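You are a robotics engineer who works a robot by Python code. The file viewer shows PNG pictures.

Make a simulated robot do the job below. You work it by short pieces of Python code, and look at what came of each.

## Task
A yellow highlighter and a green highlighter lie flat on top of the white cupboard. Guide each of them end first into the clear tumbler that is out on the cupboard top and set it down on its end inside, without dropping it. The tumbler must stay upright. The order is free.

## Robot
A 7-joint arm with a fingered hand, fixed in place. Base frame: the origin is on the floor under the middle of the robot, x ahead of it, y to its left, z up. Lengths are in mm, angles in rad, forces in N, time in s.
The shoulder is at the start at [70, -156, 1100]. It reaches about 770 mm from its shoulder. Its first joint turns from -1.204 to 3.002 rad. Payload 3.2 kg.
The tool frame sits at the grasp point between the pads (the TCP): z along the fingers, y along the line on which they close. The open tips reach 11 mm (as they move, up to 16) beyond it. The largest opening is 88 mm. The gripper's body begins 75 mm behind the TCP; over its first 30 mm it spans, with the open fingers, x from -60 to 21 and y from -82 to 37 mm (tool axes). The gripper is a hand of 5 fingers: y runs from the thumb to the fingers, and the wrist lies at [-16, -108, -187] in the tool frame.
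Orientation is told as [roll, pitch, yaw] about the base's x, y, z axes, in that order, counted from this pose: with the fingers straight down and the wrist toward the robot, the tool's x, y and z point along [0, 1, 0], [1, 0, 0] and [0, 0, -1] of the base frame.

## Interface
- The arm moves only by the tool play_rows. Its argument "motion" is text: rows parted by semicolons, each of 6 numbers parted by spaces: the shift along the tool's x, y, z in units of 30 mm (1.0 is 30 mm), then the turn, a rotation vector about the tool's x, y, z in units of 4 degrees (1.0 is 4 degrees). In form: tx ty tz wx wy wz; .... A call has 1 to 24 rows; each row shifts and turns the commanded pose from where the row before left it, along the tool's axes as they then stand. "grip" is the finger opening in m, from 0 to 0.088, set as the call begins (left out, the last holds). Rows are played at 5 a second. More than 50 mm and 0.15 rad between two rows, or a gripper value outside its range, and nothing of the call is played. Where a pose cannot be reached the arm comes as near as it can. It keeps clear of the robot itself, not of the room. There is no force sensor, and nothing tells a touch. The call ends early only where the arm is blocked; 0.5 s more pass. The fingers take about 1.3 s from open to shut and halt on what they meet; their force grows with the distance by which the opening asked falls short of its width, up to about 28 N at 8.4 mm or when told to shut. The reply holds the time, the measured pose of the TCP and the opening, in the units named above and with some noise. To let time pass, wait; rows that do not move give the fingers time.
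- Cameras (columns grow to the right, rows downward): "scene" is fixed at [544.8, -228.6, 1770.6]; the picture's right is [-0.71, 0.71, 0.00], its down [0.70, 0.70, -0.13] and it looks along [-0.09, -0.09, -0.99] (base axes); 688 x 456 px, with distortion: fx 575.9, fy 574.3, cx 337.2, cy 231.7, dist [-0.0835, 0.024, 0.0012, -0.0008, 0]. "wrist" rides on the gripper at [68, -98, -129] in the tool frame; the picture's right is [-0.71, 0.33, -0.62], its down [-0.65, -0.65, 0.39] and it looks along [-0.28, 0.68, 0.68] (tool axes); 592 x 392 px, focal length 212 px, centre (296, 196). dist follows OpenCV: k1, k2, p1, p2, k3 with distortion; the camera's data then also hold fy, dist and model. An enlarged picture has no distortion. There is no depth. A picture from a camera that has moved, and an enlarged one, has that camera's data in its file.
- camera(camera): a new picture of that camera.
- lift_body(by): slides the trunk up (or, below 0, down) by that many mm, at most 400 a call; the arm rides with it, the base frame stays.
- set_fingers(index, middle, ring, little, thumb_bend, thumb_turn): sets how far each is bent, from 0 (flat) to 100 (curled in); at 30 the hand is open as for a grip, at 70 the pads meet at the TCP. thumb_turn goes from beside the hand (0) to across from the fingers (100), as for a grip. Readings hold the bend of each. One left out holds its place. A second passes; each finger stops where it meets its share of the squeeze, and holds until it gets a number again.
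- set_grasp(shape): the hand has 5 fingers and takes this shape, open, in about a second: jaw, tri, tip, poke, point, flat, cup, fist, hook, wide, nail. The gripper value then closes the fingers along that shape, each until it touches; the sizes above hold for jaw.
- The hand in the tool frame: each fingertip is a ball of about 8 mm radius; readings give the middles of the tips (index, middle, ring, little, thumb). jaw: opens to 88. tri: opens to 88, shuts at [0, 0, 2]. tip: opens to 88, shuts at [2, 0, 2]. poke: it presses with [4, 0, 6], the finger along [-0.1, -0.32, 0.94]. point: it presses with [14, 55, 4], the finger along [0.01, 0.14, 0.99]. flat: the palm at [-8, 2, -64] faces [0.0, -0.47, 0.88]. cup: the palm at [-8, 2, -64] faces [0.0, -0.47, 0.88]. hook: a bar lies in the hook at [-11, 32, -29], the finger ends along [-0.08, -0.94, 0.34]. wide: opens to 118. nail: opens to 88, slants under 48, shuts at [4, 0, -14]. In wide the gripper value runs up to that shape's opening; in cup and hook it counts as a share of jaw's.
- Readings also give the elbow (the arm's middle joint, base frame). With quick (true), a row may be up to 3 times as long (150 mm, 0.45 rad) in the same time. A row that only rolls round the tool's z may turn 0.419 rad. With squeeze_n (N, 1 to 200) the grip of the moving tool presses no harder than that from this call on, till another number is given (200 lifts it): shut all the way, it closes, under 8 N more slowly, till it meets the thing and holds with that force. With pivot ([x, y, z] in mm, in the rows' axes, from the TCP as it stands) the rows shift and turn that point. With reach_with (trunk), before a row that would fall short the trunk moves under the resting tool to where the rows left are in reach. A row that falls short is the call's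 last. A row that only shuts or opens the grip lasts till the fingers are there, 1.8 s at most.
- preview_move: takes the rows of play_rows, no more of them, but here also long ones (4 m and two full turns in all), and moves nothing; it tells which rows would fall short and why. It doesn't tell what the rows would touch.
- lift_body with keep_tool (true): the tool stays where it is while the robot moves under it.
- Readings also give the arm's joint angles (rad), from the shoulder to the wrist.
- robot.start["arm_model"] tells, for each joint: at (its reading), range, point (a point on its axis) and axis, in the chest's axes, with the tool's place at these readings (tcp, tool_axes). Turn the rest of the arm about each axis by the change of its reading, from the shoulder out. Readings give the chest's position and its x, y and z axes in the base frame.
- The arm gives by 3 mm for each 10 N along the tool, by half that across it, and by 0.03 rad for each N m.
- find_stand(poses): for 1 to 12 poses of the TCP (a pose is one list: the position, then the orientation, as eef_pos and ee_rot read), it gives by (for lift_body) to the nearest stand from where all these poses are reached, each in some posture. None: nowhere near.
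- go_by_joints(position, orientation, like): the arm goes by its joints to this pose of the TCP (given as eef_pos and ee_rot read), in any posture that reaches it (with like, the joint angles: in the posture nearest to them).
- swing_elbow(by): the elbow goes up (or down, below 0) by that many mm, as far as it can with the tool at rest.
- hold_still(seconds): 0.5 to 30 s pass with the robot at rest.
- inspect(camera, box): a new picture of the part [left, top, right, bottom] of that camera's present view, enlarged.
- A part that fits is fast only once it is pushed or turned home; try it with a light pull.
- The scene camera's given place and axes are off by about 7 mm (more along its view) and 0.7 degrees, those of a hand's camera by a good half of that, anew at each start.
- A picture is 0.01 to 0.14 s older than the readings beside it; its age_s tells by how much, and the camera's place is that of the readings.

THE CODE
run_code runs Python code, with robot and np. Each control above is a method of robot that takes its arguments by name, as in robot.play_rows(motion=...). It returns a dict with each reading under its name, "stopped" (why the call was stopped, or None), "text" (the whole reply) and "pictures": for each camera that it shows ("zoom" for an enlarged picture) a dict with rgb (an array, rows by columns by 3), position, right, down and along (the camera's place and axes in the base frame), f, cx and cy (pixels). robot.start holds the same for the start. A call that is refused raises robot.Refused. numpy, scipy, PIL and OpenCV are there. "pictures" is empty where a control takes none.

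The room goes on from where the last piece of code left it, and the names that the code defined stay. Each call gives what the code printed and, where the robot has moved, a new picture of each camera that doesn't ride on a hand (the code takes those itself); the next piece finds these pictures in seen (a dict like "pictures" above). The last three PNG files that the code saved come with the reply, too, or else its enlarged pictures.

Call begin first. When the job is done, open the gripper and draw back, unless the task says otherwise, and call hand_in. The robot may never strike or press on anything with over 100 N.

Request:
begin()

```text
The code runs in /workdir/runs/start0.
clock: 0.0
eef_pos: [363.7, -255.1, 1099.1]
ee_rot: [0.002, 0.0, 0.0]
finger_gap: 87.9
shape: jaw
bend: [30.0, 30.0, 30.0, 30.0, 30.0, 98.0]
fingertips: [[9.2, 49.9, -1.4], [-9.7, 52.0, 2.9], [-28.0, 50.7, -0.8], [-45.8, 47.5, -19.3], [-0.5, -51.9, 2.4]]
joint angles: [2.735, 1.724, 1.218, 2.274, 1.616, 1.742, -2.576]
elbow: [75.4, -404.0, 1083.1]
trunk travel left (down, up): [-725.0, 115.0]
chest position: [-0.0, -0.5, 1099.7]
chest axes: [[1.0, -0.0002, 0.0], [0.0002, 1.0, 0.0017], [0.0, -0.0017, 1.0]]
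at 0 s; pictures: scene
```

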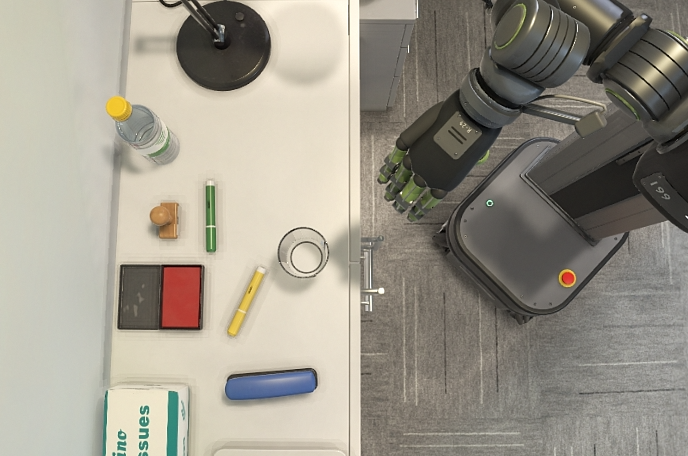

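```python
import numpy as np, json
from PIL import Image
s=robot.start
for k,v in s.items():
    if k!='pictures': print(k, v)
for k,v in s['pictures'].items():
    print(k,{a:b for a,b in v.items() if a!='rgb'})
r=robot.inspect(camera='scene',box=[180,160,360,350])
Image.fromarray(r['pictures']['zoom']['rgb']).save('z0.png')
print({a:b for a,b in r['pictures']['zoom'].items() if a!='rgb'})
z0=r['pictures']['zoom']
r=robot.camera(camera='wrist')
print(r['text'])
w0=r['pictures']['wrist']
print({a:b for a,b in w0.items() if a!='rgb'})
Image.fromarray(w0['rgb']).save('w0.png')
```

```text
stopped None
text clock: 0.0
eef_pos: [363.7, -255.1, 1099.1]
ee_rot: [0.002, 0.0, 0.0]
finger_gap: 87.9
shape: jaw
bend: [30.0, 30.0, 30.0, 30.0, 30.0, 98.0]
fingertips: [[9.2, 49.9, -1.4], [-9.7, 52.0, 2.9], [-28.0, 50.7, -0.8], [-45.8, 47.5, -19.3], [-0.5, -51.9, 2.4]]
joint angles: [2.735, 1.724, 1.218, 2.274, 1.616, 1.742, -2.576]
elbow: [75.4, -404.0, 1083.1]
trunk travel left (down, up): [-725.0, 115.0]
chest position: [-0.0, -0.5, 1099.7]
chest axes: [[1.0, -0.0002, 0.0], [0.0002, 1.0, 0.0017], [0.0, -0.0017, 1.0]]
clock 0.0
eef_pos [363.7, -255.1, 1099.1]
ee_rot [0.002, 0.0, 0.0]
finger_gap 87.9
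shape jaw
bend [30.0, 30.0, 30.0, 30.0, 30.0, 98.0]
fingertips [[9.2, 49.9, -1.4], [-9.7, 52.0, 2.9], [-28.0, 50.7, -0.8], [-45.8, 47.5, -19.3], [-0.5, -51.9, 2.4]]
joint angles [2.735, 1.724, 1.218, 2.274, 1.616, 1.742, -2.576]
elbow [75.4, -404.0, 1083.1]
trunk travel left (down, up) [-725.0, 115.0]
chest position [-0.0, -0.5, 1099.7]
chest axes [[1.0, -0.0002, 0.0], [0.0002, 1.0, 0.0017], [0.0, -0.0017, 1.0]]
arm_model {'at': [2.73458, 1.72508, 1.21824, 2.27347, 1.61583, 1.74219, -2.57576], 'range': [[-1.15192, 2.96706], [-0.40143, 2.56563], [-2.56563, 2.56563], [0.03491, 2.51327], [-2.86234, 2.86234], [-2.00713, 2.00713], [-3.00197, 3.00197]], 'point': [[70.0, -88.2, 0.4], [70.0, -153.8, 0.5], [65.5, -227.5, -9.9], [74.1, -403.5, -14.0], [139.6, -376.0, 57.5], [255.1, -267.0, 188.3], [288.2, -267.1, 144.4]], 'axis': [[0.0, -1.0, 0.0017], [0.9183, -0.0007, -0.3958], [-0.0608, -0.9884, -0.1394], [-0.7268, -0.0519, 0.6849], [0.5614, 0.5297, 0.6358], [-0.4281, 0.8434, -0.3247], [0.6021, -0.0017, -0.7984]], 'slides': [False, False, False, False, False, False, False], 'tcp': [362.9, -251.2, 1.5], 'tool_axes': [[-0.0001, 1.0, -0.0023], [1.0, 0.0001, 0.0003], [0.0003, -0.0023, -1.0]]}
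scene {'position': array([ 544.8, -228.6, 1770.6]), 'right': array([-0.7083,  0.7059,  0.    ]), 'down': array([ 0.6999,  0.7023, -0.1302]), 'along': array([-0.0919, -0.0922, -0.9915]), 'f': 575.9, 'cx': 337.2, 'cy': 231.7, 'fy': 574.3, 'dist': array([-0.0835,  0.024 ,  0.0012, -0.0008,  0.    ]), 'model': 'radial', 'age_s': 0.045}
wrist {'position': array([ 263.2, -186.9, 1228.4]), 'right': array([ 0.3316, -0.7089,  0.6224]), 'down': array([-0.6543, -0.6481, -0.3896]), 'along': array([ 0.6797, -0.2781, -0.6788]), 'f': 212.5, 'cx': 296.0, 'cy': 196.0, 'age_s': 0.032}
{'position': array([ 544.8, -228.6, 1770.6]), 'right': array([-0.7083,  0.7059,  0.    ]), 'down': array([ 0.6999,  0.7023, -0.1302]), 'along': array([-0.0919, -0.0922, -0.9915]), 'f': 1356.3, 'cx': 503.6, 'cy': 170.5, 'age_s': 0.045}
taken
{'position': array([ 263.2, -186.9, 1228.4]), 'right': array([ 0.3316, -0.7089,  0.6224]), 'down': array([-0.6543, -0.6481, -0.3896]), 'along': array([ 0.6797, -0.2781, -0.6788]), 'f': 212.5, 'cx': 296.0, 'cy': 196.0, 'age_s': 0.032}
at 0 s; pictures: z0.png, w0.png
```

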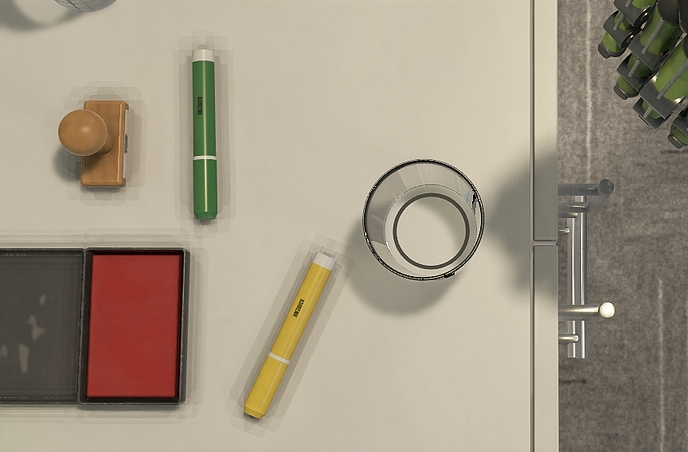

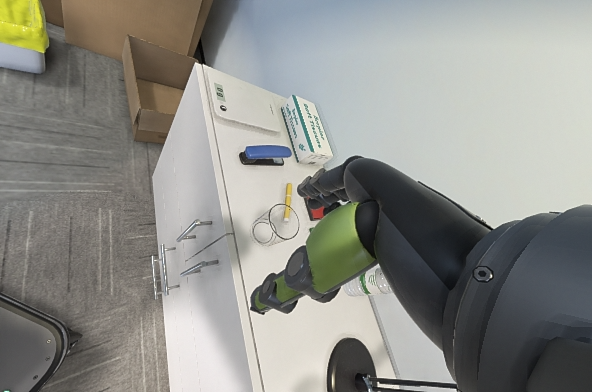

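```python
import cv2
from scipy.spatial.transform import Rotation as Rot
def save(p,name,scale=1):
    im=Image.fromarray(p['rgb'])
    if scale!=1: im=im.resize((int(im.width*scale),int(im.height*scale)),Image.LANCZOS)
    im.save(name)
def ray(p,u,v):
    f=p['f'];fy=p.get('fy',f)
    x=(u-p['cx'])/f;y=(v-p['cy'])/fy
    if 'dist' in p and p['dist'] is not None:
        K=np.array([[f,0,p['cx']],[0,fy,p['cy']],[0,0,1]])
        x,y=cv2.undistortPoints(np.array([[[u,v]]],float),K,np.array(p['dist'],float))[0,0]
    d=x*np.array(p['right'])+y*np.array(p['down'])+np.array(p['along'])
    return np.array(p['position'],float),d/np.linalg.norm(d)
def onz(p,u,v,z):
    o,d=ray(p,u,v); return o+d*(z-o[2])/d[2]
def proj(p,X):
    X=np.array(X,float)-p['position']
    c=np.array([X@p['right'],X@p['down'],X@p['along']])
    x,y=c[0]/c[2],c[1]/c[2]
    if 'dist' in p and p['dist'] is not None:
        k1,k2,p1,p2,k3=p['dist'];r2=x*x+y*y
        m=1+k1*r2+k2*r2*r2+k3*r2**3
        x,y=x*m+2*p1*x*y+p2*(r2+2*x*x),y*m+p1*(r2+2*y*y)+2*p2*x*y
    return np.array([p['cx']+p['f']*x,p['cy']+p.get('fy',p['f'])*y])
def tri(obs):
    A=np.zeros((3,3));b=np.zeros(3);rs=[]
    for p,u,v in obs:
        o,d=ray(p,u,v);M=np.eye(3)-np.outer(d,d);A+=M;b+=M@o;rs.append((o,M))
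    X=np.linalg.solve(A,b)
    return X,[round(float(np.linalg.norm(M@(X-o))),1) for o,M in rs]
def zoom(cam,box,name=None):
    p=robot.inspect(camera=cam,box=[int(b) for b in box])['pictures']['zoom']
    if name: save(p,name)
    return p
np.set_printoptions(precision=3,suppress=True)
wz0=zoom('wrist',[220,160,340,260],'wz0.png')
z1=zoom('scene',[255,205,375,295],'z1.png')
z2=zoom('scene',[190,170,290,345],'z2.png')
for p in (wz0,z1,z2): print(p['rgb'].shape,p['f'],p['cx'],p['cy'])
```

```text
(392, 592, 3) 833.0 358.7 141.1
(452, 688, 3) 2881.0 455.4 134.2
(452, 688, 3) 1473.5 594.0 159.4
at 0 s; pictures: wz0.png, z1.png, z2.png
```

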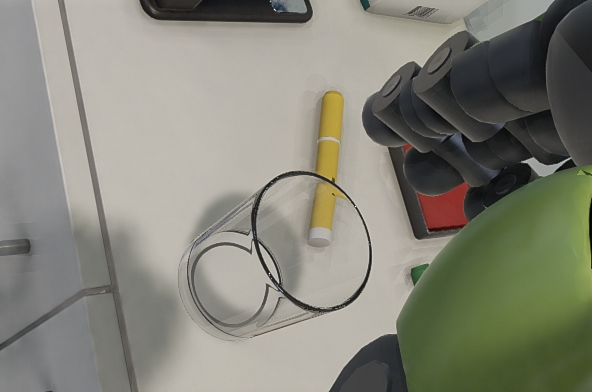

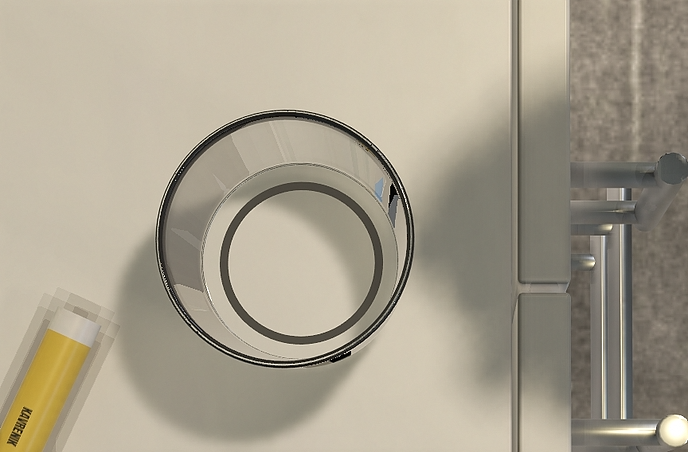

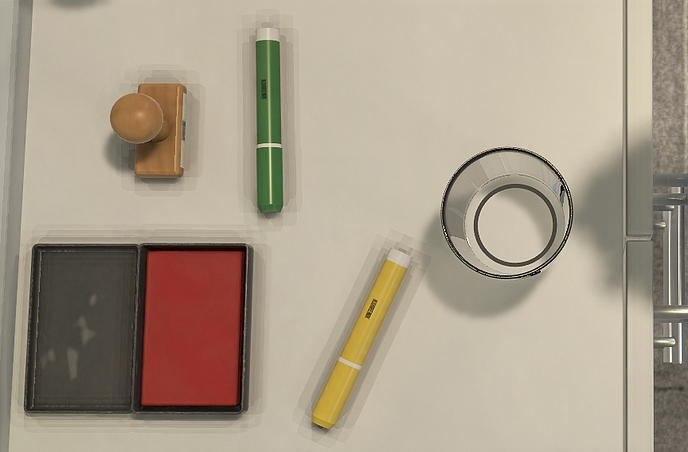

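```python
print('Y white',tri([(wz0,319.5,238),(z2,399.5,255)]))
print('Y cap',tri([(wz0,333,96),(z2,322,425)]))
print('Y band',tri([(wz0,329,140),(z2,349.5,363.5)]))
print('rim',tri([(wz0,311.5,241.5),(z1,285.5,238.5)]))
print('base ring',tri([(wz0,230,285),(z1,301.5,263)]))
print('door corner',tri([(wz0,112,290),(z1,516,288)]))
for z in (800,820,840,860,880):
    print(z,[onz(z2,*q,z) for q in [(399.5,251),(321,430),(268,29),(270,213)]])
```

```text
Y white (array([ 589.629, -363.661,  810.431]), [0.9, 0.9])
Y cap (array([ 700.591, -321.717,  808.822]), [2.3, 2.3])
Y band (array([ 660.954, -335.841,  811.968]), [0.9, 0.9])
rim (array([ 522.327, -325.863,  890.152]), [1.6, 1.6])
base ring (array([ 522.114, -325.667,  806.202]), [1.9, 1.9])
door corner (array([ 476.782, -269.307,  800.518]), [2.1, 2.1])
800 [array([ 588.596, -366.209,  800.   ]), array([ 705.254, -318.462,  800.   ]), array([ 547.639, -536.154,  800.   ]), array([ 631.806, -444.76 ,  800.   ])]
820 [array([ 587.693, -363.373,  820.   ]), array([ 701.948, -316.61 ,  820.   ]), array([ 547.581, -529.817,  820.   ]), array([ 630.013, -440.306,  820.   ])]
840 [array([ 586.791, -360.538,  840.   ]), array([ 698.641, -314.759,  840.   ]), array([ 547.522, -523.48 ,  840.   ]), array([ 628.22 , -435.852,  840.   ])]
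860 [array([ 585.888, -357.702,  860.   ]), array([ 695.335, -312.907,  860.   ]), array([ 547.464, -517.142,  860.   ]), array([ 626.427, -431.398,  860.   ])]
880 [array([ 584.986, -354.867,  880.   ]), array([ 692.029, -311.055,  880.   ]), array([ 547.405, -510.805,  880.   ]), array([ 624.634, -426.944,  880.   ])]
at 0 s; pictures: none, as the robot has not moved
```

```python
R0=np.array([[0,1,0],[1,0,0],[0,0,-1]],float).T
def rpy2R(r): return Rot.from_euler('xyz',r).as_matrix()@R0
def R2rpy(R): return Rot.from_matrix(R@R0.T).as_euler('xyz')
last=robot.start
def show(r,full=False):
    global last
    last=r
    print('t',r['clock'],'pos',r['eef_pos'],'rot',r['ee_rot'],'gap',r['finger_gap'],'stopped',r['stopped'])
    if full: print(' bend',r['bend'],'\n tips',r['fingertips'],'\n q',r['joint angles'],'elbow',r['elbow'],'chest',r['chest position'])
for sh in ['tri','nail']:
    r=robot.set_grasp(shape=sh); print(sh); show(r,True)
    for g in (0.06,0.045,0.035,0.026,0.016,0.008):
        r=robot.play_rows(motion='0 0 0 0 0 0;0 0 0 0 0 0',grip=g); print(g,r['finger_gap'],r['bend'],r['fingertips'])
        if g==0.016:
            save(robot.camera(camera='wrist')['pictures']['wrist'],f'w_{sh}.png',1.5)
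print(r['text'])
```

```text
tri
t 0.9 pos [363.6, -254.7, 1099.6] rot [0.002, 0.0, 0.0] gap 88.0 stopped None
 bend [30.0, 30.0, 93.0, 93.0, 30.0, 98.0] 
 tips [[10.5, 49.4, -0.6], [-9.7, 52.0, 2.9], [-27.8, -5.1, -43.9], [-41.8, -6.6, -47.7], [-0.5, -51.9, 2.4]] 
 q [2.735, 1.723, 1.218, 2.272, 1.618, 1.742, -2.574] elbow [75.4, -404.0, 1083.1] chest [-0.0, -0.5, 1099.7]
0.06 57.8 [43.0, 43.0, 95.0, 97.0, 45.0, 99.0] [[8.8, 35.2, 1.8], [-9.2, 37.2, 3.6], [-27.7, -5.1, -47.1], [-41.6, -6.7, -53.0], [-0.1, -38.8, 1.9]]
0.045 45.6 [50.0, 50.0, 95.0, 96.0, 50.0, 100.0] [[8.8, 29.8, 2.7], [-9.1, 29.6, 3.4], [-27.7, -5.1, -47.1], [-41.6, -6.7, -53.0], [-0.3, -31.0, 2.3]]
0.035 37.8 [54.0, 55.0, 95.0, 96.0, 54.0, 100.0] [[9.6, 25.4, 3.2], [-10.2, 23.5, 2.4], [-27.3, -2.9, -46.3], [-41.6, -6.7, -53.0], [0.3, -23.9, 2.5]]
0.026 25.7 [58.0, 58.0, 95.0, 96.0, 59.0, 100.0] [[8.8, 21.1, 2.5], [-9.7, 20.9, 4.0], [-27.3, -2.9, -46.3], [-41.6, -6.7, -53.0], [-0.3, -21.8, 2.8]]
0.016 15.5 [63.0, 63.0, 95.0, 96.0, 63.0, 100.0] [[9.0, 15.5, 1.8], [-10.0, 16.0, 3.2], [-27.3, -2.9, -46.3], [-41.9, -6.7, -51.8], [0.4, -16.7, 3.1]]
0.008 7.7 [69.0, 67.0, 95.0, 96.0, 67.0, 100.0] [[9.7, 10.2, 0.6], [-9.5, 10.5, 2.9], [-27.3, -2.9, -46.3], [-41.5, -7.7, -52.7], [-0.2, -10.9, 2.1]]
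nail
t 10.8 pos [363.7, -254.7, 1099.6] rot [0.002, 0.0, 0.0] gap 86.4 stopped None
 bend [32.0, 92.0, 95.0, 96.0, 30.0, 98.0] 
 tips [[1.4, 47.7, -0.9], [-10.0, -1.5, -39.6], [-27.3, -2.9, -46.3], [-41.5, -7.7, -52.7], [-1.3, -51.8, 2.9]] 
 q [2.735, 1.723, 1.218, 2.272, 1.618, 1.742, -2.574] elbow [75.4, -404.0, 1083.1] chest [-0.0, -0.5, 1099.7]
0.06 62.1 [61.0, 95.0, 97.0, 97.0, 43.0, 100.0] [[2.2, 27.9, -6.1], [-10.1, -0.8, -42.1], [-28.3, -4.2, -49.9], [-41.9, -6.0, -53.7], [0.9, -30.8, -3.0]]
0.045 44.9 [64.0, 93.0, 95.0, 96.0, 41.0, 99.0] [[2.8, 30.4, -13.5], [-10.5, -1.4, -39.9], [-27.7, -4.5, -46.6], [-41.6, -6.2, -51.9], [1.9, -30.5, -12.7]]
0.035 34.1 [70.0, 93.0, 95.0, 97.0, 45.0, 100.0] [[3.3, 24.8, -12.9], [-10.5, -1.4, -39.9], [-28.1, -4.7, -46.9], [-41.8, -7.3, -53.0], [1.8, -26.4, -14.3]]
0.026 25.9 [72.0, 93.0, 95.0, 96.0, 45.0, 100.0] [[4.0, 21.3, -14.0], [-10.5, -1.4, -39.9], [-28.4, -4.0, -47.9], [-41.8, -7.3, -53.0], [2.8, -21.7, -13.8]]
0.016 16.1 [74.0, 93.0, 95.0, 96.0, 45.0, 100.0] [[5.6, 16.0, -14.4], [-10.5, -1.4, -39.9], [-28.3, -4.0, -47.4], [-41.8, -7.3, -53.0], [2.2, -16.6, -13.8]]
0.008 6.7 [75.0, 93.0, 95.0, 97.0, 45.0, 100.0] [[4.6, 11.7, -13.5], [-10.4, -1.4, -41.3], [-28.4, -3.7, -47.2], [-41.8, -7.3, -53.0], [1.9, -11.3, -14.4]]
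clock: 18.4
eef_pos: [363.7, -254.7, 1099.6]
ee_rot: [0.002, 0.0, 0.0]
finger_gap: 6.7
shape: nail
bend: [75.0, 93.0, 95.0, 97.0, 45.0, 100.0]
fingertips: [[4.6, 11.7, -13.5], [-10.4, -1.4, -41.3], [-28.4, -3.7, -47.2], [-41.8, -7.3, -53.0], [1.9, -11.3, -14.4]]
joint angles: [2.735, 1.723, 1.218, 2.272, 1.618, 1.742, -2.574]
elbow: [75.4, -404.0, 1083.1]
joints allow a turn about the tool's z of: [0.873, -0.349]
trunk travel left (down, up): [-725.0, 115.0]
chest position: [-0.0, -0.5, 1099.7]
chest axes: [[1.0, 0.0, 0.0], [0.0, 1.0, 0.0017], [0.0, -0.0017, 1.0]]
at 18 s; pictures: scene, w_tri.png, w_nail.png
```

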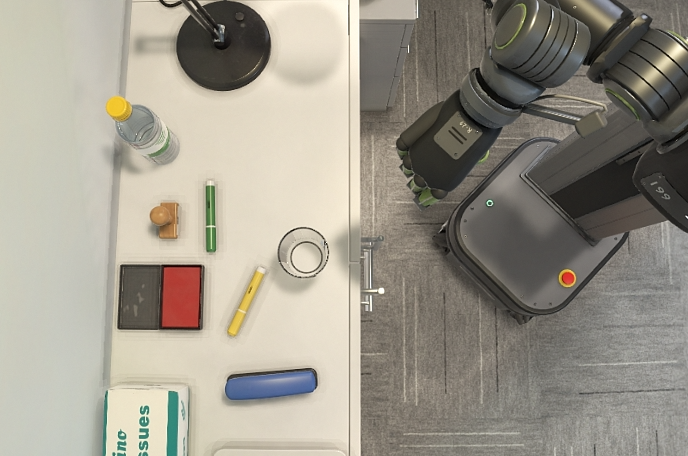

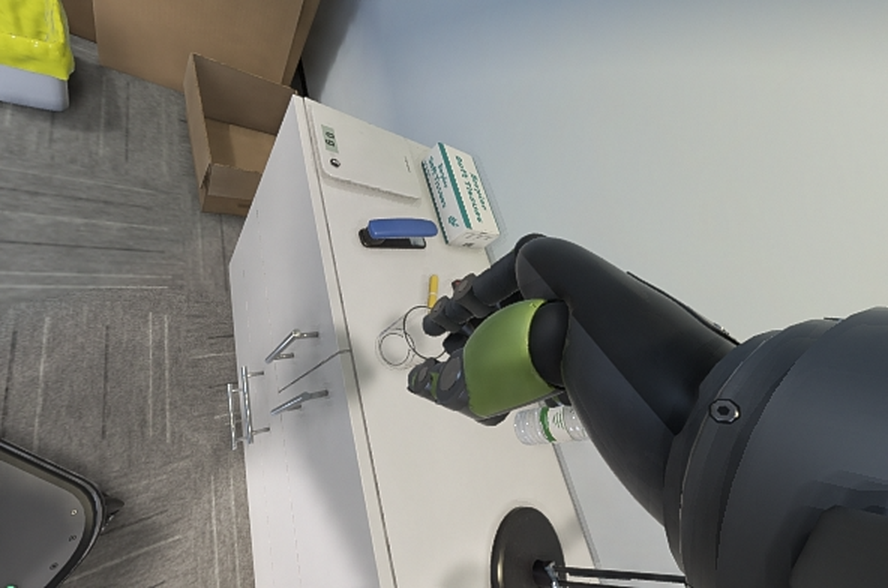

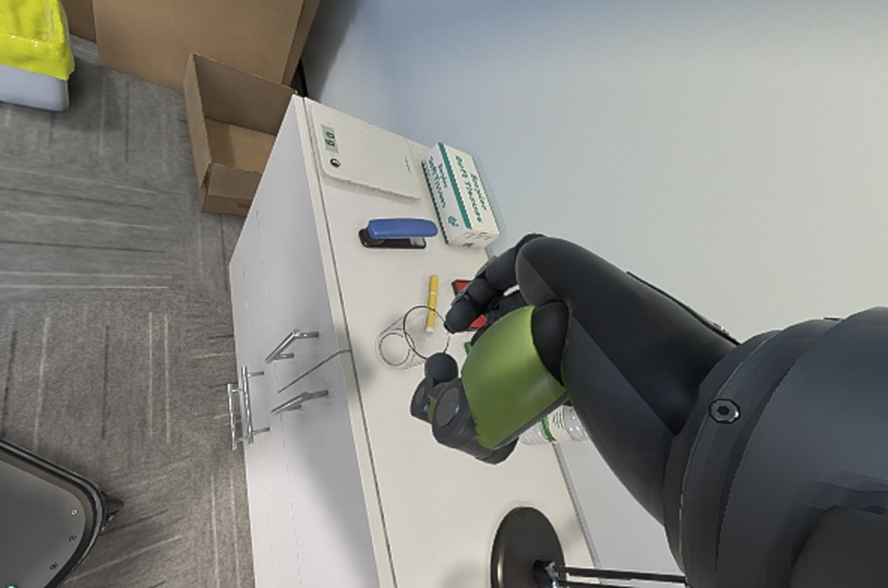

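```python
from scipy.optimize import least_squares
am=robot.start['arm_model']
Q0=np.array(am['at']);RNG=np.array(am['range']);PT=np.array(am['point'],float);AX=np.array(am['axis'],float)
AX/=np.linalg.norm(AX,axis=1)[:,None]
TCP0=np.array(am['tcp'],float);TA=np.array(am['tool_axes'],float).T
CHR=np.array(robot.start['chest axes'],float).T
def fk(q,cz=1099.7,full=False):
    R=np.eye(3);t=np.zeros(3);pts=[]
    for i in range(7):
        pts.append(R@PT[i]+t)
        Ri=Rot.from_rotvec(AX[i]*(q[i]-Q0[i])).as_matrix()
        t=t+R@(PT[i]-Ri@PT[i]);R=R@Ri
    c=np.array([0,-0.5,cz])
    P=CHR@(R@TCP0+t)+c;Rr=CHR@R@TA
    if full: return P,Rr,[CHR@p+c for p in pts]
    return P,Rr
def ik(P,R,q0,cz=1099.7,w=1.0):
    def f(q):
        p,r=fk(q,cz)
        return np.r_[p-P,200*Rot.from_matrix(r@R.T).as_rotvec(),w*(q-q0)]
    s=least_squares(f,np.clip(q0,RNG[:,0]+1e-3,RNG[:,1]-1e-3),bounds=(RNG[:,0],RNG[:,1]))
    return s.x,np.linalg.norm(s.fun[:6])
def allik(P,R,cz=1099.7,n=40):
    rs=np.random.RandomState(0);out=[]
    for i in range(n):
        q,e=ik(P,R,rs.uniform(RNG[:,0],RNG[:,1]),cz,0.01)
        if e<1:
            m=np.min(np.minimum(q-RNG[:,0],RNG[:,1]-q))
            out.append((m,q,fk(q,cz,True)[2][3]))
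    return sorted(out,key=lambda a:-a[0])
def Rdown(psi): return rpy2R([0,0,np.radians(psi)])
def Rins(az,b):
    # tool z points to azimuth az, b degrees below the horizontal; tool x points down
    a=np.radians(az);b=np.radians(b)
    h=np.array([np.cos(a),np.sin(a),0]);dn=np.array([0,0,-1.])
    z=h*np.cos(b)+dn*np.sin(b);x=dn*np.cos(b)-h*np.sin(b)
    return np.c_[x,np.cross(z,x),z]
print(fk(Q0))
for name,P,R in [('gy',[607,-357,812],Rdown(-68)),('gg',[561,-518,812],Rdown(-43))]+[(f'ins{az}',[522,-326,915],Rins(az,20)) for az in (-100,-70,-45,-20,10,40)]:
    o=allik(np.array(P,float),R,n=24)
    print(name,len(o))
    for m,q,e in o[:4]: print('  ',round(m,2),q,e.round())
```

```text
(array([ 362.85 , -251.775, 1100.773]), array([[ 0.   ,  1.   ,  0.   ],
       [ 1.   , -0.   , -0.001],
       [-0.001,  0.   , -1.   ]]))
gy 15
   0.99 [ 1.866  0.586  0.558  1.065  1.525  1.002 -1.396] [ 283. -279. 1140.]
   0.96 [ 1.828  0.63   0.661  1.065  1.441  1.046 -1.401] [ 280. -287. 1132.]
   0.94 [ 1.809  0.649  0.709  1.065  1.403  1.066 -1.404] [ 278. -290. 1129.]
   0.94 [ 1.898  0.537  0.456  1.066 -1.526 -0.955  1.745] [ 286. -271. 1147.]
gg 11
   0.96 [ 1.937  0.992  0.461  0.991 -1.434 -0.539  0.848] [ 216. -356. 1129.]
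   0.71 [ 1.825  1.077  0.726  0.99   1.523  0.624 -2.287] [ 205. -364. 1113.]
   0.71 [ 1.814  1.083  0.748  0.99   1.511  0.63  -2.288] [ 204. -365. 1112.]
   0.71 [ 1.809  1.085  0.757  0.99   1.505  0.633 -2.288] [ 204. -365. 1112.]
ins-100 14
   0.64 [ 2.27   0.242  0.204  1.793  1.098  1.32  -1.953] [ 273. -208. 1235.]
   0.62 [ 2.248  0.33   0.267  1.793 -2.111 -1.386  1.151] [ 272. -228. 1228.]
   0.45 [ 2.143  0.572  0.48   1.793  0.826  1.561 -2.121] [ 265. -278. 1196.]
   0.4 [ 2.301 -0.004  0.041  1.793  1.278  1.126 -1.87 ] [ 274. -152. 1245.]
ins-70 10
   0.36 [ 1.943  1.316  0.808  2.151  0.043  1.29  -2.595] [ 154. -390. 1112.]
   0.36 [ 2.469  0.167 -0.106  2.151  0.423  1.037 -1.543] [ 244. -199. 1274.]
   0.36 [ 2.48   0.283 -0.067  2.151  0.4    1.076 -1.647] [ 239. -225. 1271.]
   0.36 [ 2.486  0.531  0.02   2.151  0.337  1.152 -1.866] [ 223. -280. 1253.]
ins-45 21
   0.32 [ 2.427  0.052 -0.438  2.196 -0.349  1.114 -1.022] [ 252. -179. 1270.]
   0.32 [ 2.518  0.26  -0.378  2.196 -0.394  1.044 -1.224] [ 230. -228. 1277.]
   0.31 [ 0.988  1.691  1.753  2.196 -0.207  0.626 -2.692] [  71. -404. 1105.]
   0.3 [ 0.441  1.727  2.268  2.196 -0.249  0.642 -2.578] [  79. -403. 1123.]
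ins-20 21
   0.52 [ 0.955  1.79   1.766  1.99   0.923 -0.176  2.348] [  51. -403. 1120.]
   0.52 [ 0.963  1.789  1.759  1.99  -2.225  0.175 -0.788] [  51. -403. 1120.]
   0.52 [2.161 1.912 0.755 1.99  2.134 0.194 0.915] [  27. -395. 1047.]
   0.52 [2.379 2.015 0.616 1.99  1.856 0.296 1.103] [  23. -386. 1018.]
ins10 17
   0.6 [ 2.363  0.683 -0.481  1.491 -1.861  1.353 -0.665] [ 217. -321. 1214.]
   0.55 [ 2.419  0.769 -0.43   1.491 -1.971  1.278 -0.638] [ 202. -336. 1211.]
   0.52 [ 2.385  0.715 -0.461  1.491  1.239 -1.324  2.486] [ 212. -327. 1213.]
   0.46 [ 2.508  0.912 -0.354  1.491 -2.159  1.164 -0.572] [ 177. -357. 1201.]
ins40 15
   0.2 [ 1.134  1.032  1.991  0.581  2.66   1.799 -0.024] [ 210. -354. 1047.]
   0.19 [1.056 1.008 2.199 0.581 2.524 1.819 0.01 ] [ 210. -352. 1040.]
   0.19 [ 1.715  0.885  0.344  0.582  0.628 -1.82   2.813] [ 237. -341. 1097.]
   0.18 [ 1.146  1.034  1.961  0.581  2.679  1.796 -0.029] [ 210. -355. 1048.]
at 18 s; pictures: none, as the robot has not moved
```

```python
def cur():
    return np.array(last['eef_pos'],float),rpy2R(last['ee_rot'])
def mkrows(P0,Ra,P1,Rb,step=25,ang=0.1,n=None):
    rv=Rot.from_matrix(Ra.T@Rb).as_rotvec()
    if n is None: n=int(max(1,np.ceil(np.linalg.norm(P1-P0)/step),np.ceil(np.linalg.norm(rv)/ang)))
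    rows=[];R=Ra.copy()
    for i in range(n):
        t=R.T@((P1-P0)/n)/30;w=np.degrees(rv/n)/4
        rows.append(' '.join('%.4f'%a for a in np.r_[t,w]))
        R=R@Rot.from_rotvec(rv/n).as_matrix()
    return rows
def move(P,R=None,step=25,ang=0.1,full=False,preview=False,**kw):
    P0,Ra=cur();P=np.array(P,float)
    if R is None: R=Ra
    rows=mkrows(P0,Ra,P,R,step,ang)
    if preview:
        print(robot.preview_move(motion=';'.join(rows[:24]))['text']);return
    for i in range(0,len(rows),24):
        r=robot.play_rows(motion=';'.join(rows[i:i+24]),**kw)
        if r['stopped']: break
    show(r,full)
    p,rr=cur()
    print('  err',(p-P).round(1),np.degrees(Rot.from_matrix(rr@R.T).as_rotvec()).round(2))
    return r
def wcam(name=None,scale=1.5):
    p=robot.camera(camera='wrist')['pictures']['wrist']
    p['tool']=cur()
    if name: save(p,name,scale)
    return p
r=robot.set_grasp(shape='tri');show(r)
r=robot.play_rows(motion='0 0 0 0 0 0',grip=0.036);show(r)
move([600,-357,980],Rdown(-68),preview=True)
```

```text
t 19.4 pos [362.2, -254.5, 1100.3] rot [0.002, 0.0, 0.0] gap 84.8 stopped None
t 20.9 pos [362.1, -254.2, 1099.9] rot [0.002, 0.0, 0.0] gap 34.6 stopped None
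every row is in reach
fingertips at the last pose, as now bent (base frame): [[618.0, -375.0, 978.0], [602.0, -384.0, 977.0], [573.0, -363.0, 1028.0], [559.0, -366.0, 1034.0], [591.0, -332.0, 978.0]]
at 21 s; pictures: scene
```

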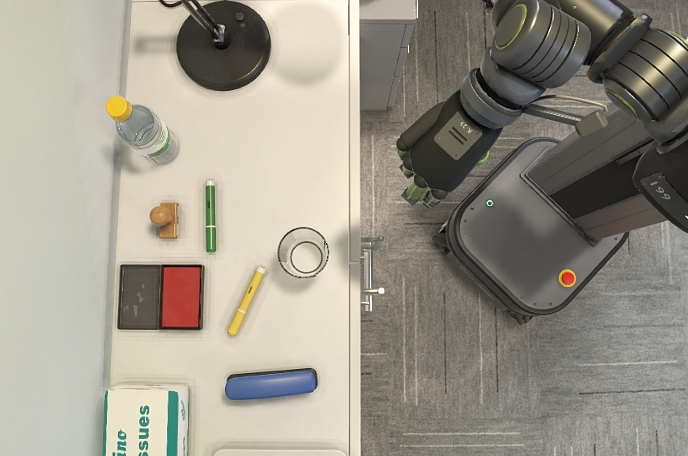

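```python
move([470,-330,1000],Rdown(-30),full=True)
wA=wcam('wA.png',2)
move([600,-357,960],Rdown(-68),full=True)
wB=wcam('wB.png',2)
```

```text
t 22.8 pos [472.5, -331.3, 997.8] rot [-0.003, -0.003, -0.521] gap 34.2 stopped None
 bend [55.0, 53.0, 95.0, 97.0, 54.0, 100.0] 
 tips [[9.0, 24.0, 2.8], [-8.1, 26.0, 3.8], [-27.2, -3.8, -46.9], [-41.8, -7.3, -53.0], [0.1, -26.9, 3.2]] 
 q [2.478, 1.55, 0.937, 2.037, 1.164, 1.452, -2.157] elbow [100.7, -405.7, 1111.9] chest [0.1, -0.5, 1099.7]
  err [ 2.5 -1.3 -2.2] [-0.23 -0.06  0.15]
t 24.7 pos [595.9, -355.3, 961.6] rot [-0.002, 0.007, -1.188] gap 34.2 stopped None
 bend [55.0, 53.0, 95.0, 97.0, 54.0, 100.0] 
 tips [[9.0, 24.0, 2.8], [-8.1, 26.0, 3.8], [-27.2, -3.8, -46.9], [-41.8, -7.3, -53.0], [0.1, -26.9, 3.2]] 
 q [2.049, 0.808, 0.956, 1.21, 1.319, 1.421, -1.588] elbow [245.5, -317.1, 1175.3] chest [1.0, -0.7, 1101.1]
  err [-4.1  1.7  1.6] [ 0.33  0.26 -0.07]
at 25 s; pictures: scene, wA.png, wB.png
```

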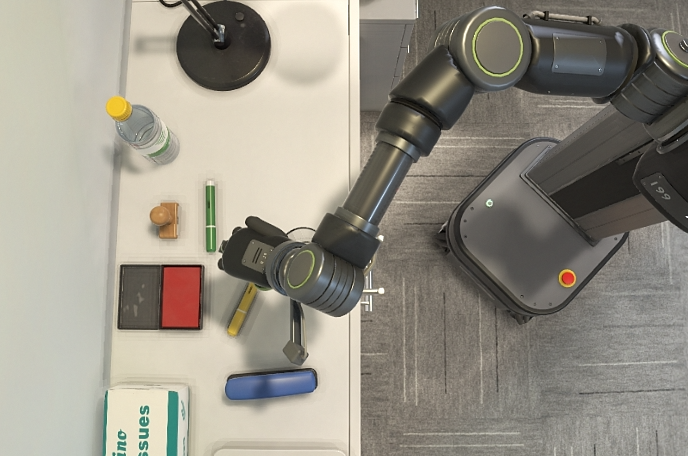

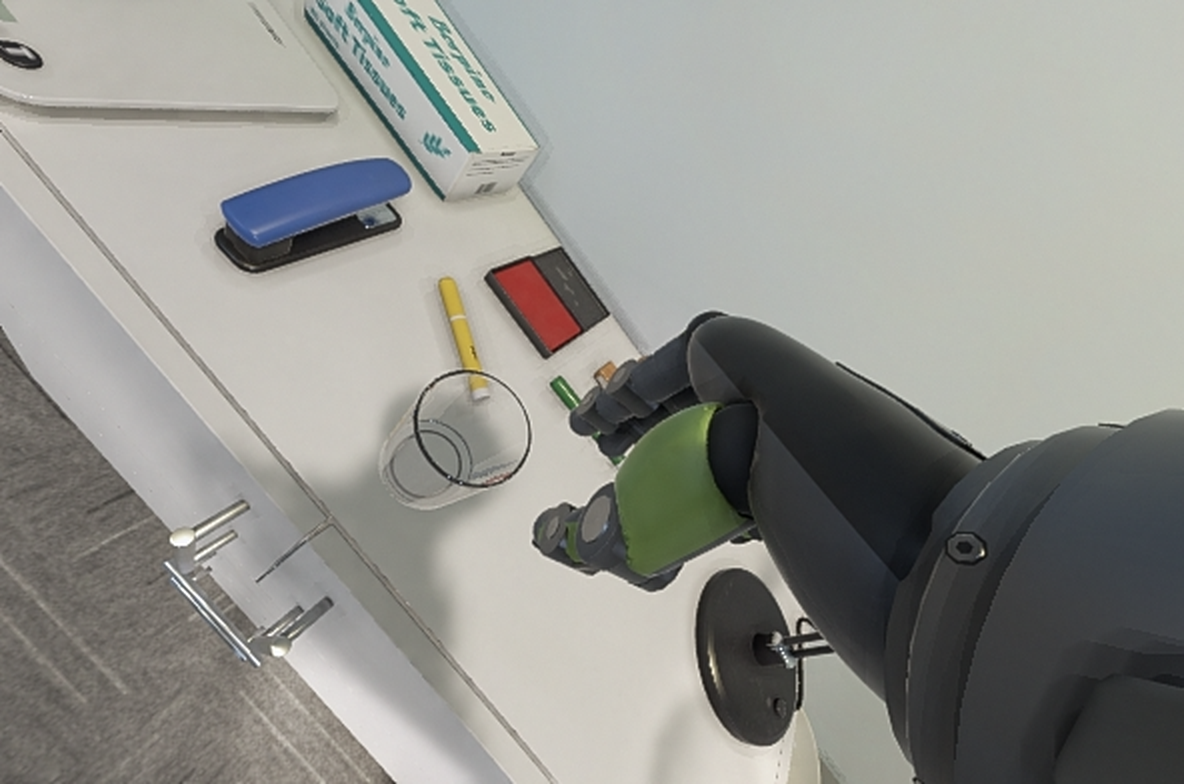

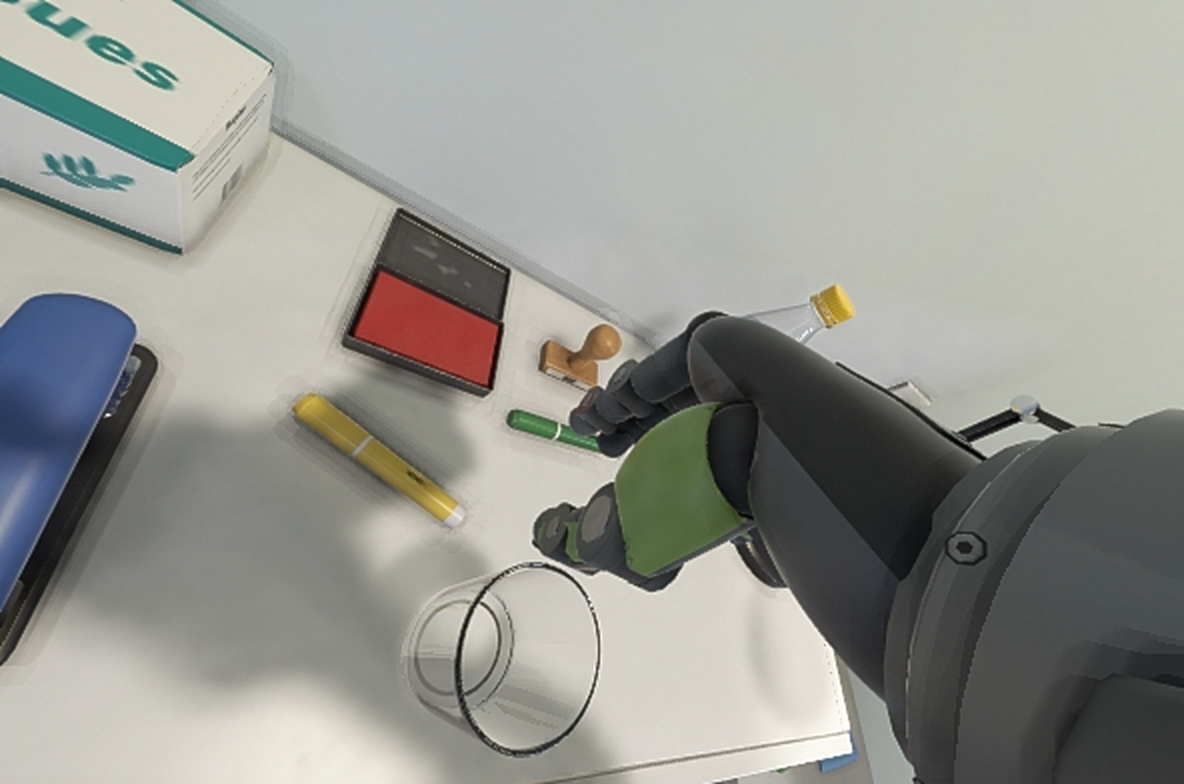

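```python
for i in range(2): show(robot.hold_still(seconds=0.7))
show(robot.play_rows(motion='0 0 0 0 0 0'))
def wzoom(box,name=None):
    p=zoom('wrist',box,name);p['tool']=cur();return p
wB=wcam()
wB1=wzoom([130,175,260,275],'wB1.png')
wB2=wzoom([180,270,330,385],'wB2.png')
wB3=wzoom([230,170,350,300],'wB3.png')
for p in (wB,wB1,wB2,wB3): print({a:b for a,b in p.items() if a not in('rgb','tool')})
```

```text
t 25.4 pos [596.7, -356.3, 962.1] rot [-0.002, 0.005, -1.188] gap 34.2 stopped None
t 26.1 pos [596.6, -356.4, 962.1] rot [-0.002, 0.005, -1.188] gap 34.2 stopped None
t 27.1 pos [595.2, -357.1, 963.4] rot [-0.002, 0.005, -1.188] gap 34.2 stopped None
{'position': array([ 621.7, -240.4, 1091.5]), 'right': array([-0.531, -0.572,  0.625]), 'down': array([-0.847,  0.366, -0.385]), 'along': array([-0.009, -0.734, -0.679]), 'f': 212.5, 'cx': 296.0, 'cy': 196.0, 'age_s': 0.037}
{'position': array([ 621.7, -240.4, 1091.5]), 'right': array([-0.531, -0.572,  0.625]), 'down': array([-0.847,  0.366, -0.385]), 'along': array([-0.009, -0.734, -0.679]), 'f': 833.0, 'cx': 691.9, 'cy': 82.3, 'age_s': 0.037}
{'position': array([ 621.7, -240.4, 1091.5]), 'right': array([-0.531, -0.572,  0.625]), 'down': array([-0.847,  0.366, -0.385]), 'along': array([-0.009, -0.734, -0.679]), 'f': 724.3, 'cx': 435.8, 'cy': -252.2, 'age_s': 0.037}
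{'position': array([ 621.7, -240.4, 1091.5]), 'right': array([-0.531, -0.572,  0.625]), 'down': array([-0.847,  0.366, -0.385]), 'along': array([-0.009, -0.734, -0.679]), 'f': 640.7, 'cx': 314.1, 'cy': 78.4, 'age_s': 0.037}
at 27 s; pictures: scene, wB1.png, wB2.png, wB3.png
```

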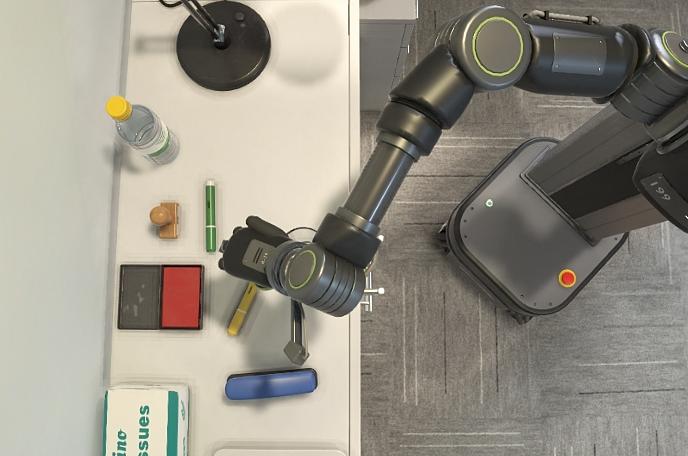

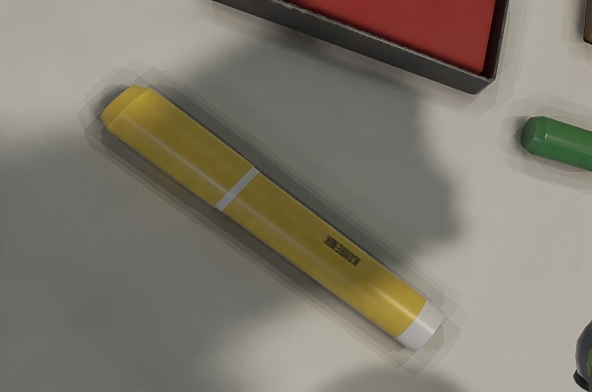

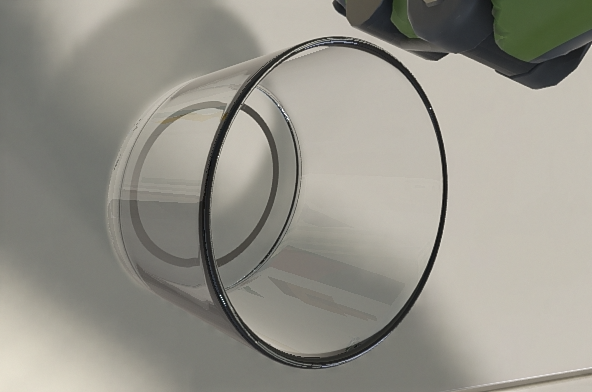

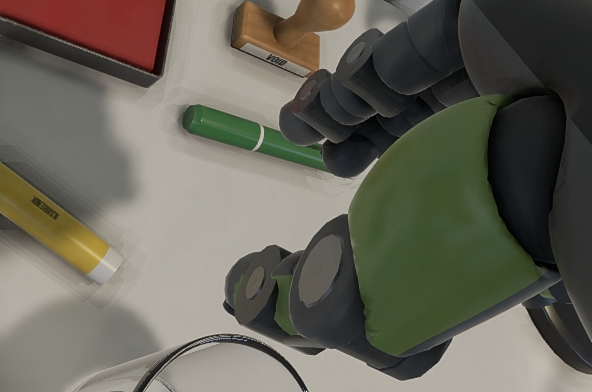

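```python
move([561,-500,950],Rdown(-43),full=True); show(robot.hold_still(seconds=0.6))
wC=wcam('wC.png',2)
def boxaround(p,pts,m=12):
    uv=np.array([proj(p,X) for X in pts]);lo=uv.min(0)-m;hi=uv.max(0)+m
    return [max(0,lo[0]),max(0,lo[1]),min(p['rgb'].shape[1],hi[0]),min(p['rgb'].shape[0],hi[1])]
YW=np.array([588,-365,809.]);YC=np.array([704,-318,809.]);GW=np.array([547.6,-533,809.]);GC=np.array([631,-443,809.])
TC=np.array([522,-326,801.])
def tumpts(): return [TC+[40*np.cos(a),40*np.sin(a),h] for a in np.arange(0,6.28,0.5) for h in (0,90)]
wC1=wzoom(boxaround(wC,[GW,GC],18),'wC1.png')
wC2=wzoom(boxaround(wC,[YW,YC],18),'wC2.png')
```

```text
t 28.8 pos [561.4, -499.2, 949.5] rot [-0.002, -0.003, -0.756] gap 34.2 stopped None
 bend [55.0, 53.0, 95.0, 97.0, 54.0, 100.0] 
 tips [[9.0, 24.0, 2.8], [-8.1, 26.0, 3.8], [-27.2, -3.8, -46.9], [-41.8, -7.3, -53.0], [0.1, -26.9, 3.2]] 
 q [2.129, 1.204, 0.918, 1.183, 1.344, 1.037, -2.342] elbow [173.7, -380.9, 1146.2] chest [1.9, -2.4, 1100.8]
  err [ 0.4  0.8 -0.5] [-0.2  -0.05 -0.32]
t 29.4 pos [561.5, -499.5, 949.2] rot [-0.001, -0.007, -0.755] gap 34.2 stopped None
at 29 s; pictures: scene, wC.png, wC1.png, wC2.png
```

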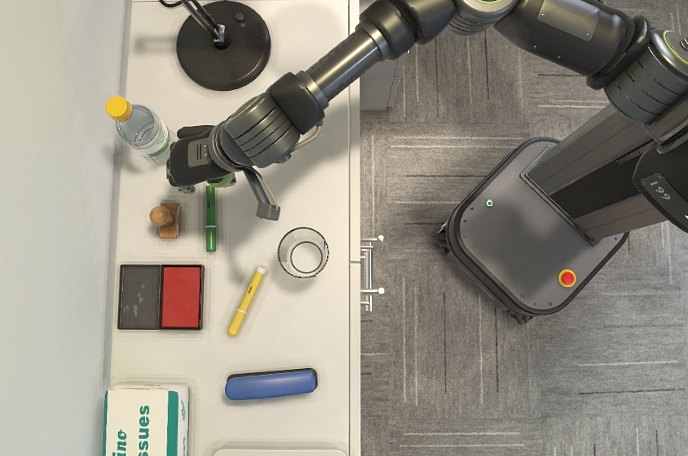

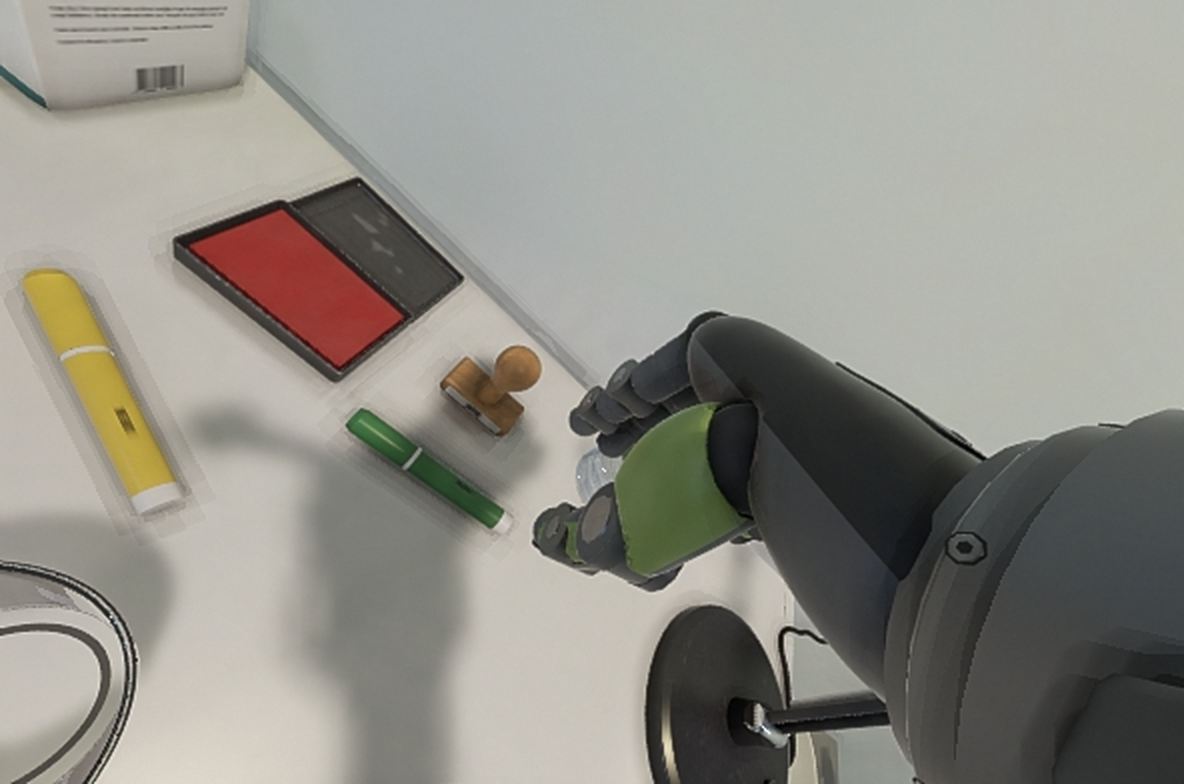

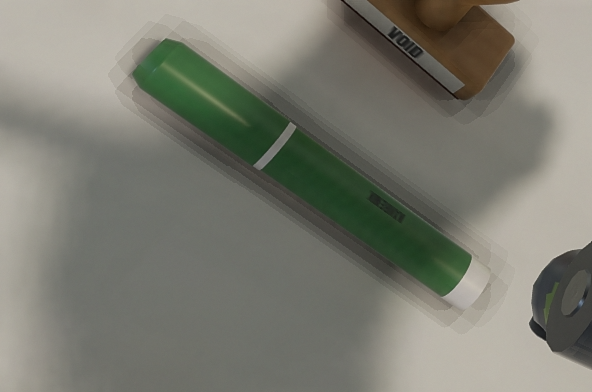

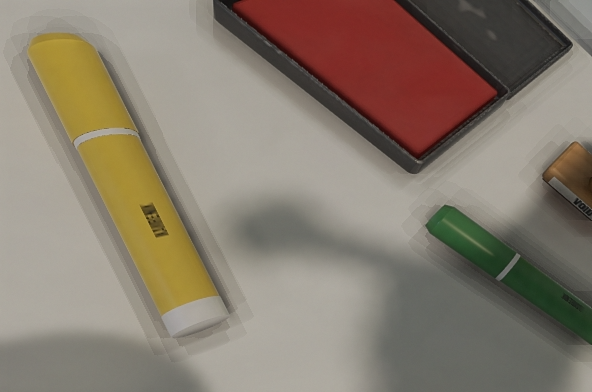

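```python
move([540,-350,1000],Rdown(-60),full=True)
move([500,-310,1000],Rins(-30,20),preview=True)
def simpath(P1,R1,n=10):
    P0,Ra=cur();q=np.array(last['joint angles']);rv=Rot.from_matrix(Ra.T@R1).as_rotvec()
    for i in range(1,n+1):
        P=P0+(np.array(P1)-P0)*i/n;R=Ra@Rot.from_rotvec(rv*i/n).as_matrix()
        q,e=ik(P,R,q,last['chest position'][2],0.5);pts=fk(q,last['chest position'][2],True)[2]
        print(q.round(2),round(e,1),'elb',pts[3].round(),'wr',pts[5].round(),'cam',(P+R@[68,-98,-129]).round(),'pen',(P+R@[108,0,3]).round())
simpath([500,-310,1000],Rins(-30,20))
```

```text
t 31.3 pos [539.7, -347.6, 1002.4] rot [0.004, 0.002, -1.045] gap 34.2 stopped None
 bend [55.0, 53.0, 95.0, 97.0, 54.0, 100.0] 
 tips [[9.0, 24.0, 2.8], [-8.1, 26.0, 3.8], [-27.2, -3.8, -46.9], [-41.8, -7.3, -53.0], [0.1, -26.9, 3.2]] 
 q [2.297, 1.082, 0.929, 1.621, 1.244, 1.515, -1.649] elbow [186.1, -363.6, 1180.4] chest [1.4, -2.4, 1100.6]
  err [-0.3  2.4  2.4] [ 0.21 -0.14  0.13]
every row is in reach
fingertips at the last pose, as now bent (base frame): [[514.0, -291.0, 989.0], [521.0, -293.0, 1005.0], [470.0, -298.0, 1041.0], [468.0, -300.0, 1056.0], [491.0, -337.0, 997.0]]
[ 2.33  1.13  0.89  1.75  1.11  1.48 -1.75] 0.0 elb [ 173. -370. 1175.] wr [ 451. -247. 1176.] cam [ 522. -208. 1113.] pen [ 618. -275.  991.]
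[ 2.37  1.2   0.85  1.88  0.96  1.44 -1.86] 0.0 elb [ 160. -378. 1167.] wr [ 429. -236. 1161.] cam [ 493. -195. 1092.] pen [ 601. -260.  980.]
[ 2.4   1.28  0.81  2.    0.8   1.39 -1.99] 0.0 elb [ 146. -387. 1155.] wr [ 406. -230. 1145.] cam [ 463. -188. 1071.] pen [ 582. -249.  967.]
[ 2.42  1.38  0.77  2.11  0.64  1.32 -2.16] 0.0 elb [ 128. -395. 1137.] wr [ 383. -230. 1130.] cam [ 433. -190. 1049.] pen [ 562. -243.  954.]
[ 2.43  1.51  0.75  2.2   0.5   1.23 -2.36] 0.0 elb [ 107. -401. 1112.] wr [ 362. -235. 1115.] cam [ 404. -199. 1029.] pen [ 542. -242.  941.]
[ 2.4   1.66  0.77  2.27  0.39  1.09 -2.6 ] 0.0 elb [  83. -404. 1085.] wr [ 342. -246. 1103.] cam [ 379. -215. 1012.] pen [ 523. -245.  929.]
[ 2.35  1.8   0.81  2.32  0.36  0.93 -2.87] 0.0 elb [  58. -401. 1062.] wr [ 326. -260. 1092.] cam [ 358. -237.  997.] pen [ 506. -252.  918.]
[ 1.85  1.83  1.25  2.33  0.38  0.69 -3.  ] 0.0 elb [  35. -401. 1082.] wr [ 313. -278. 1084.] cam [ 341. -263.  987.] pen [ 491. -263.  908.]
[ 1.23  1.9   1.79  2.32  0.32  0.43 -3.  ] 0.0 elb [  20. -398. 1125.] wr [ 304. -298. 1080.] cam [ 331. -292.  981.] pen [ 479. -277.  902.]
[ 0.96  1.98  2.    2.29  0.21  0.19 -3.  ] 0.0 elb [  14. -392. 1154.] wr [ 299. -318. 1079.] cam [ 326. -323.  980.] pen [ 470. -293.  897.]
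at 31 s; pictures: scene
```

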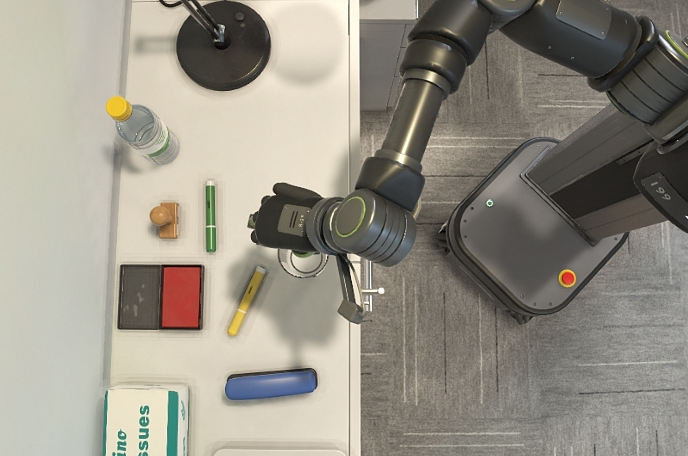

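```python
show(robot.swing_elbow(by=60),True)
simpath([520,-320,1000],Rins(-40,20),5)
move([520,-320,1000],Rins(-40,20),preview=True)
```

```text
t 32.5 pos [540.0, -347.2, 1001.9] rot [0.002, 0.003, -1.045] gap 34.2 stopped None
 bend [55.0, 53.0, 95.0, 97.0, 54.0, 100.0] 
 tips [[9.0, 24.0, 2.8], [-8.1, 26.0, 3.8], [-27.2, -3.8, -46.9], [-41.8, -7.3, -53.0], [0.1, -26.9, 3.2]] 
 q [2.601, 0.874, 0.466, 1.614, 1.497, 1.3, -1.609] elbow [180.5, -338.4, 1232.4] chest [1.0, -2.1, 1098.5]
[ 2.7   0.88  0.36  1.82  1.23  1.21 -1.74] 0.0 elb [ 165. -340. 1237.] wr [ 440. -235. 1163.] cam [ 504. -196. 1093.] pen [ 607. -264.  978.]
[ 2.82  0.9   0.21  2.03  0.93  1.1  -1.86] 0.0 elb [ 146. -346. 1241.] wr [ 403. -225. 1135.] cam [ 453. -188. 1052.] pen [ 575. -250.  953.]
[ 2.97  1.12  0.07  2.18  0.56  1.04 -2.16] 0.0 elb [ 117. -377. 1203.] wr [ 367. -234. 1108.] cam [ 404. -207. 1016.] pen [ 542. -252.  928.]
[ 2.97  0.42 -0.29  2.27 -0.01  0.69 -1.42] 0.0 elb [ 135. -263. 1314.] wr [ 338. -258. 1088.] cam [ 367. -248.  990.] pen [ 513. -270.  909.]
[ 2.97  0.39 -0.45  2.27 -0.62  0.71 -1.28] 0.0 elb [ 134. -259. 1317.] wr [ 321. -293. 1079.] cam [ 346. -302.  980.] pen [ 494. -298.  897.]
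every row is in reach
fingertips at the last pose, as now bent (base frame): [[537.0, -304.0, 989.0], [544.0, -307.0, 1006.0], [493.0, -303.0, 1041.0], [490.0, -305.0, 1056.0], [507.0, -345.0, 998.0]]
at 32 s; pictures: scene
```

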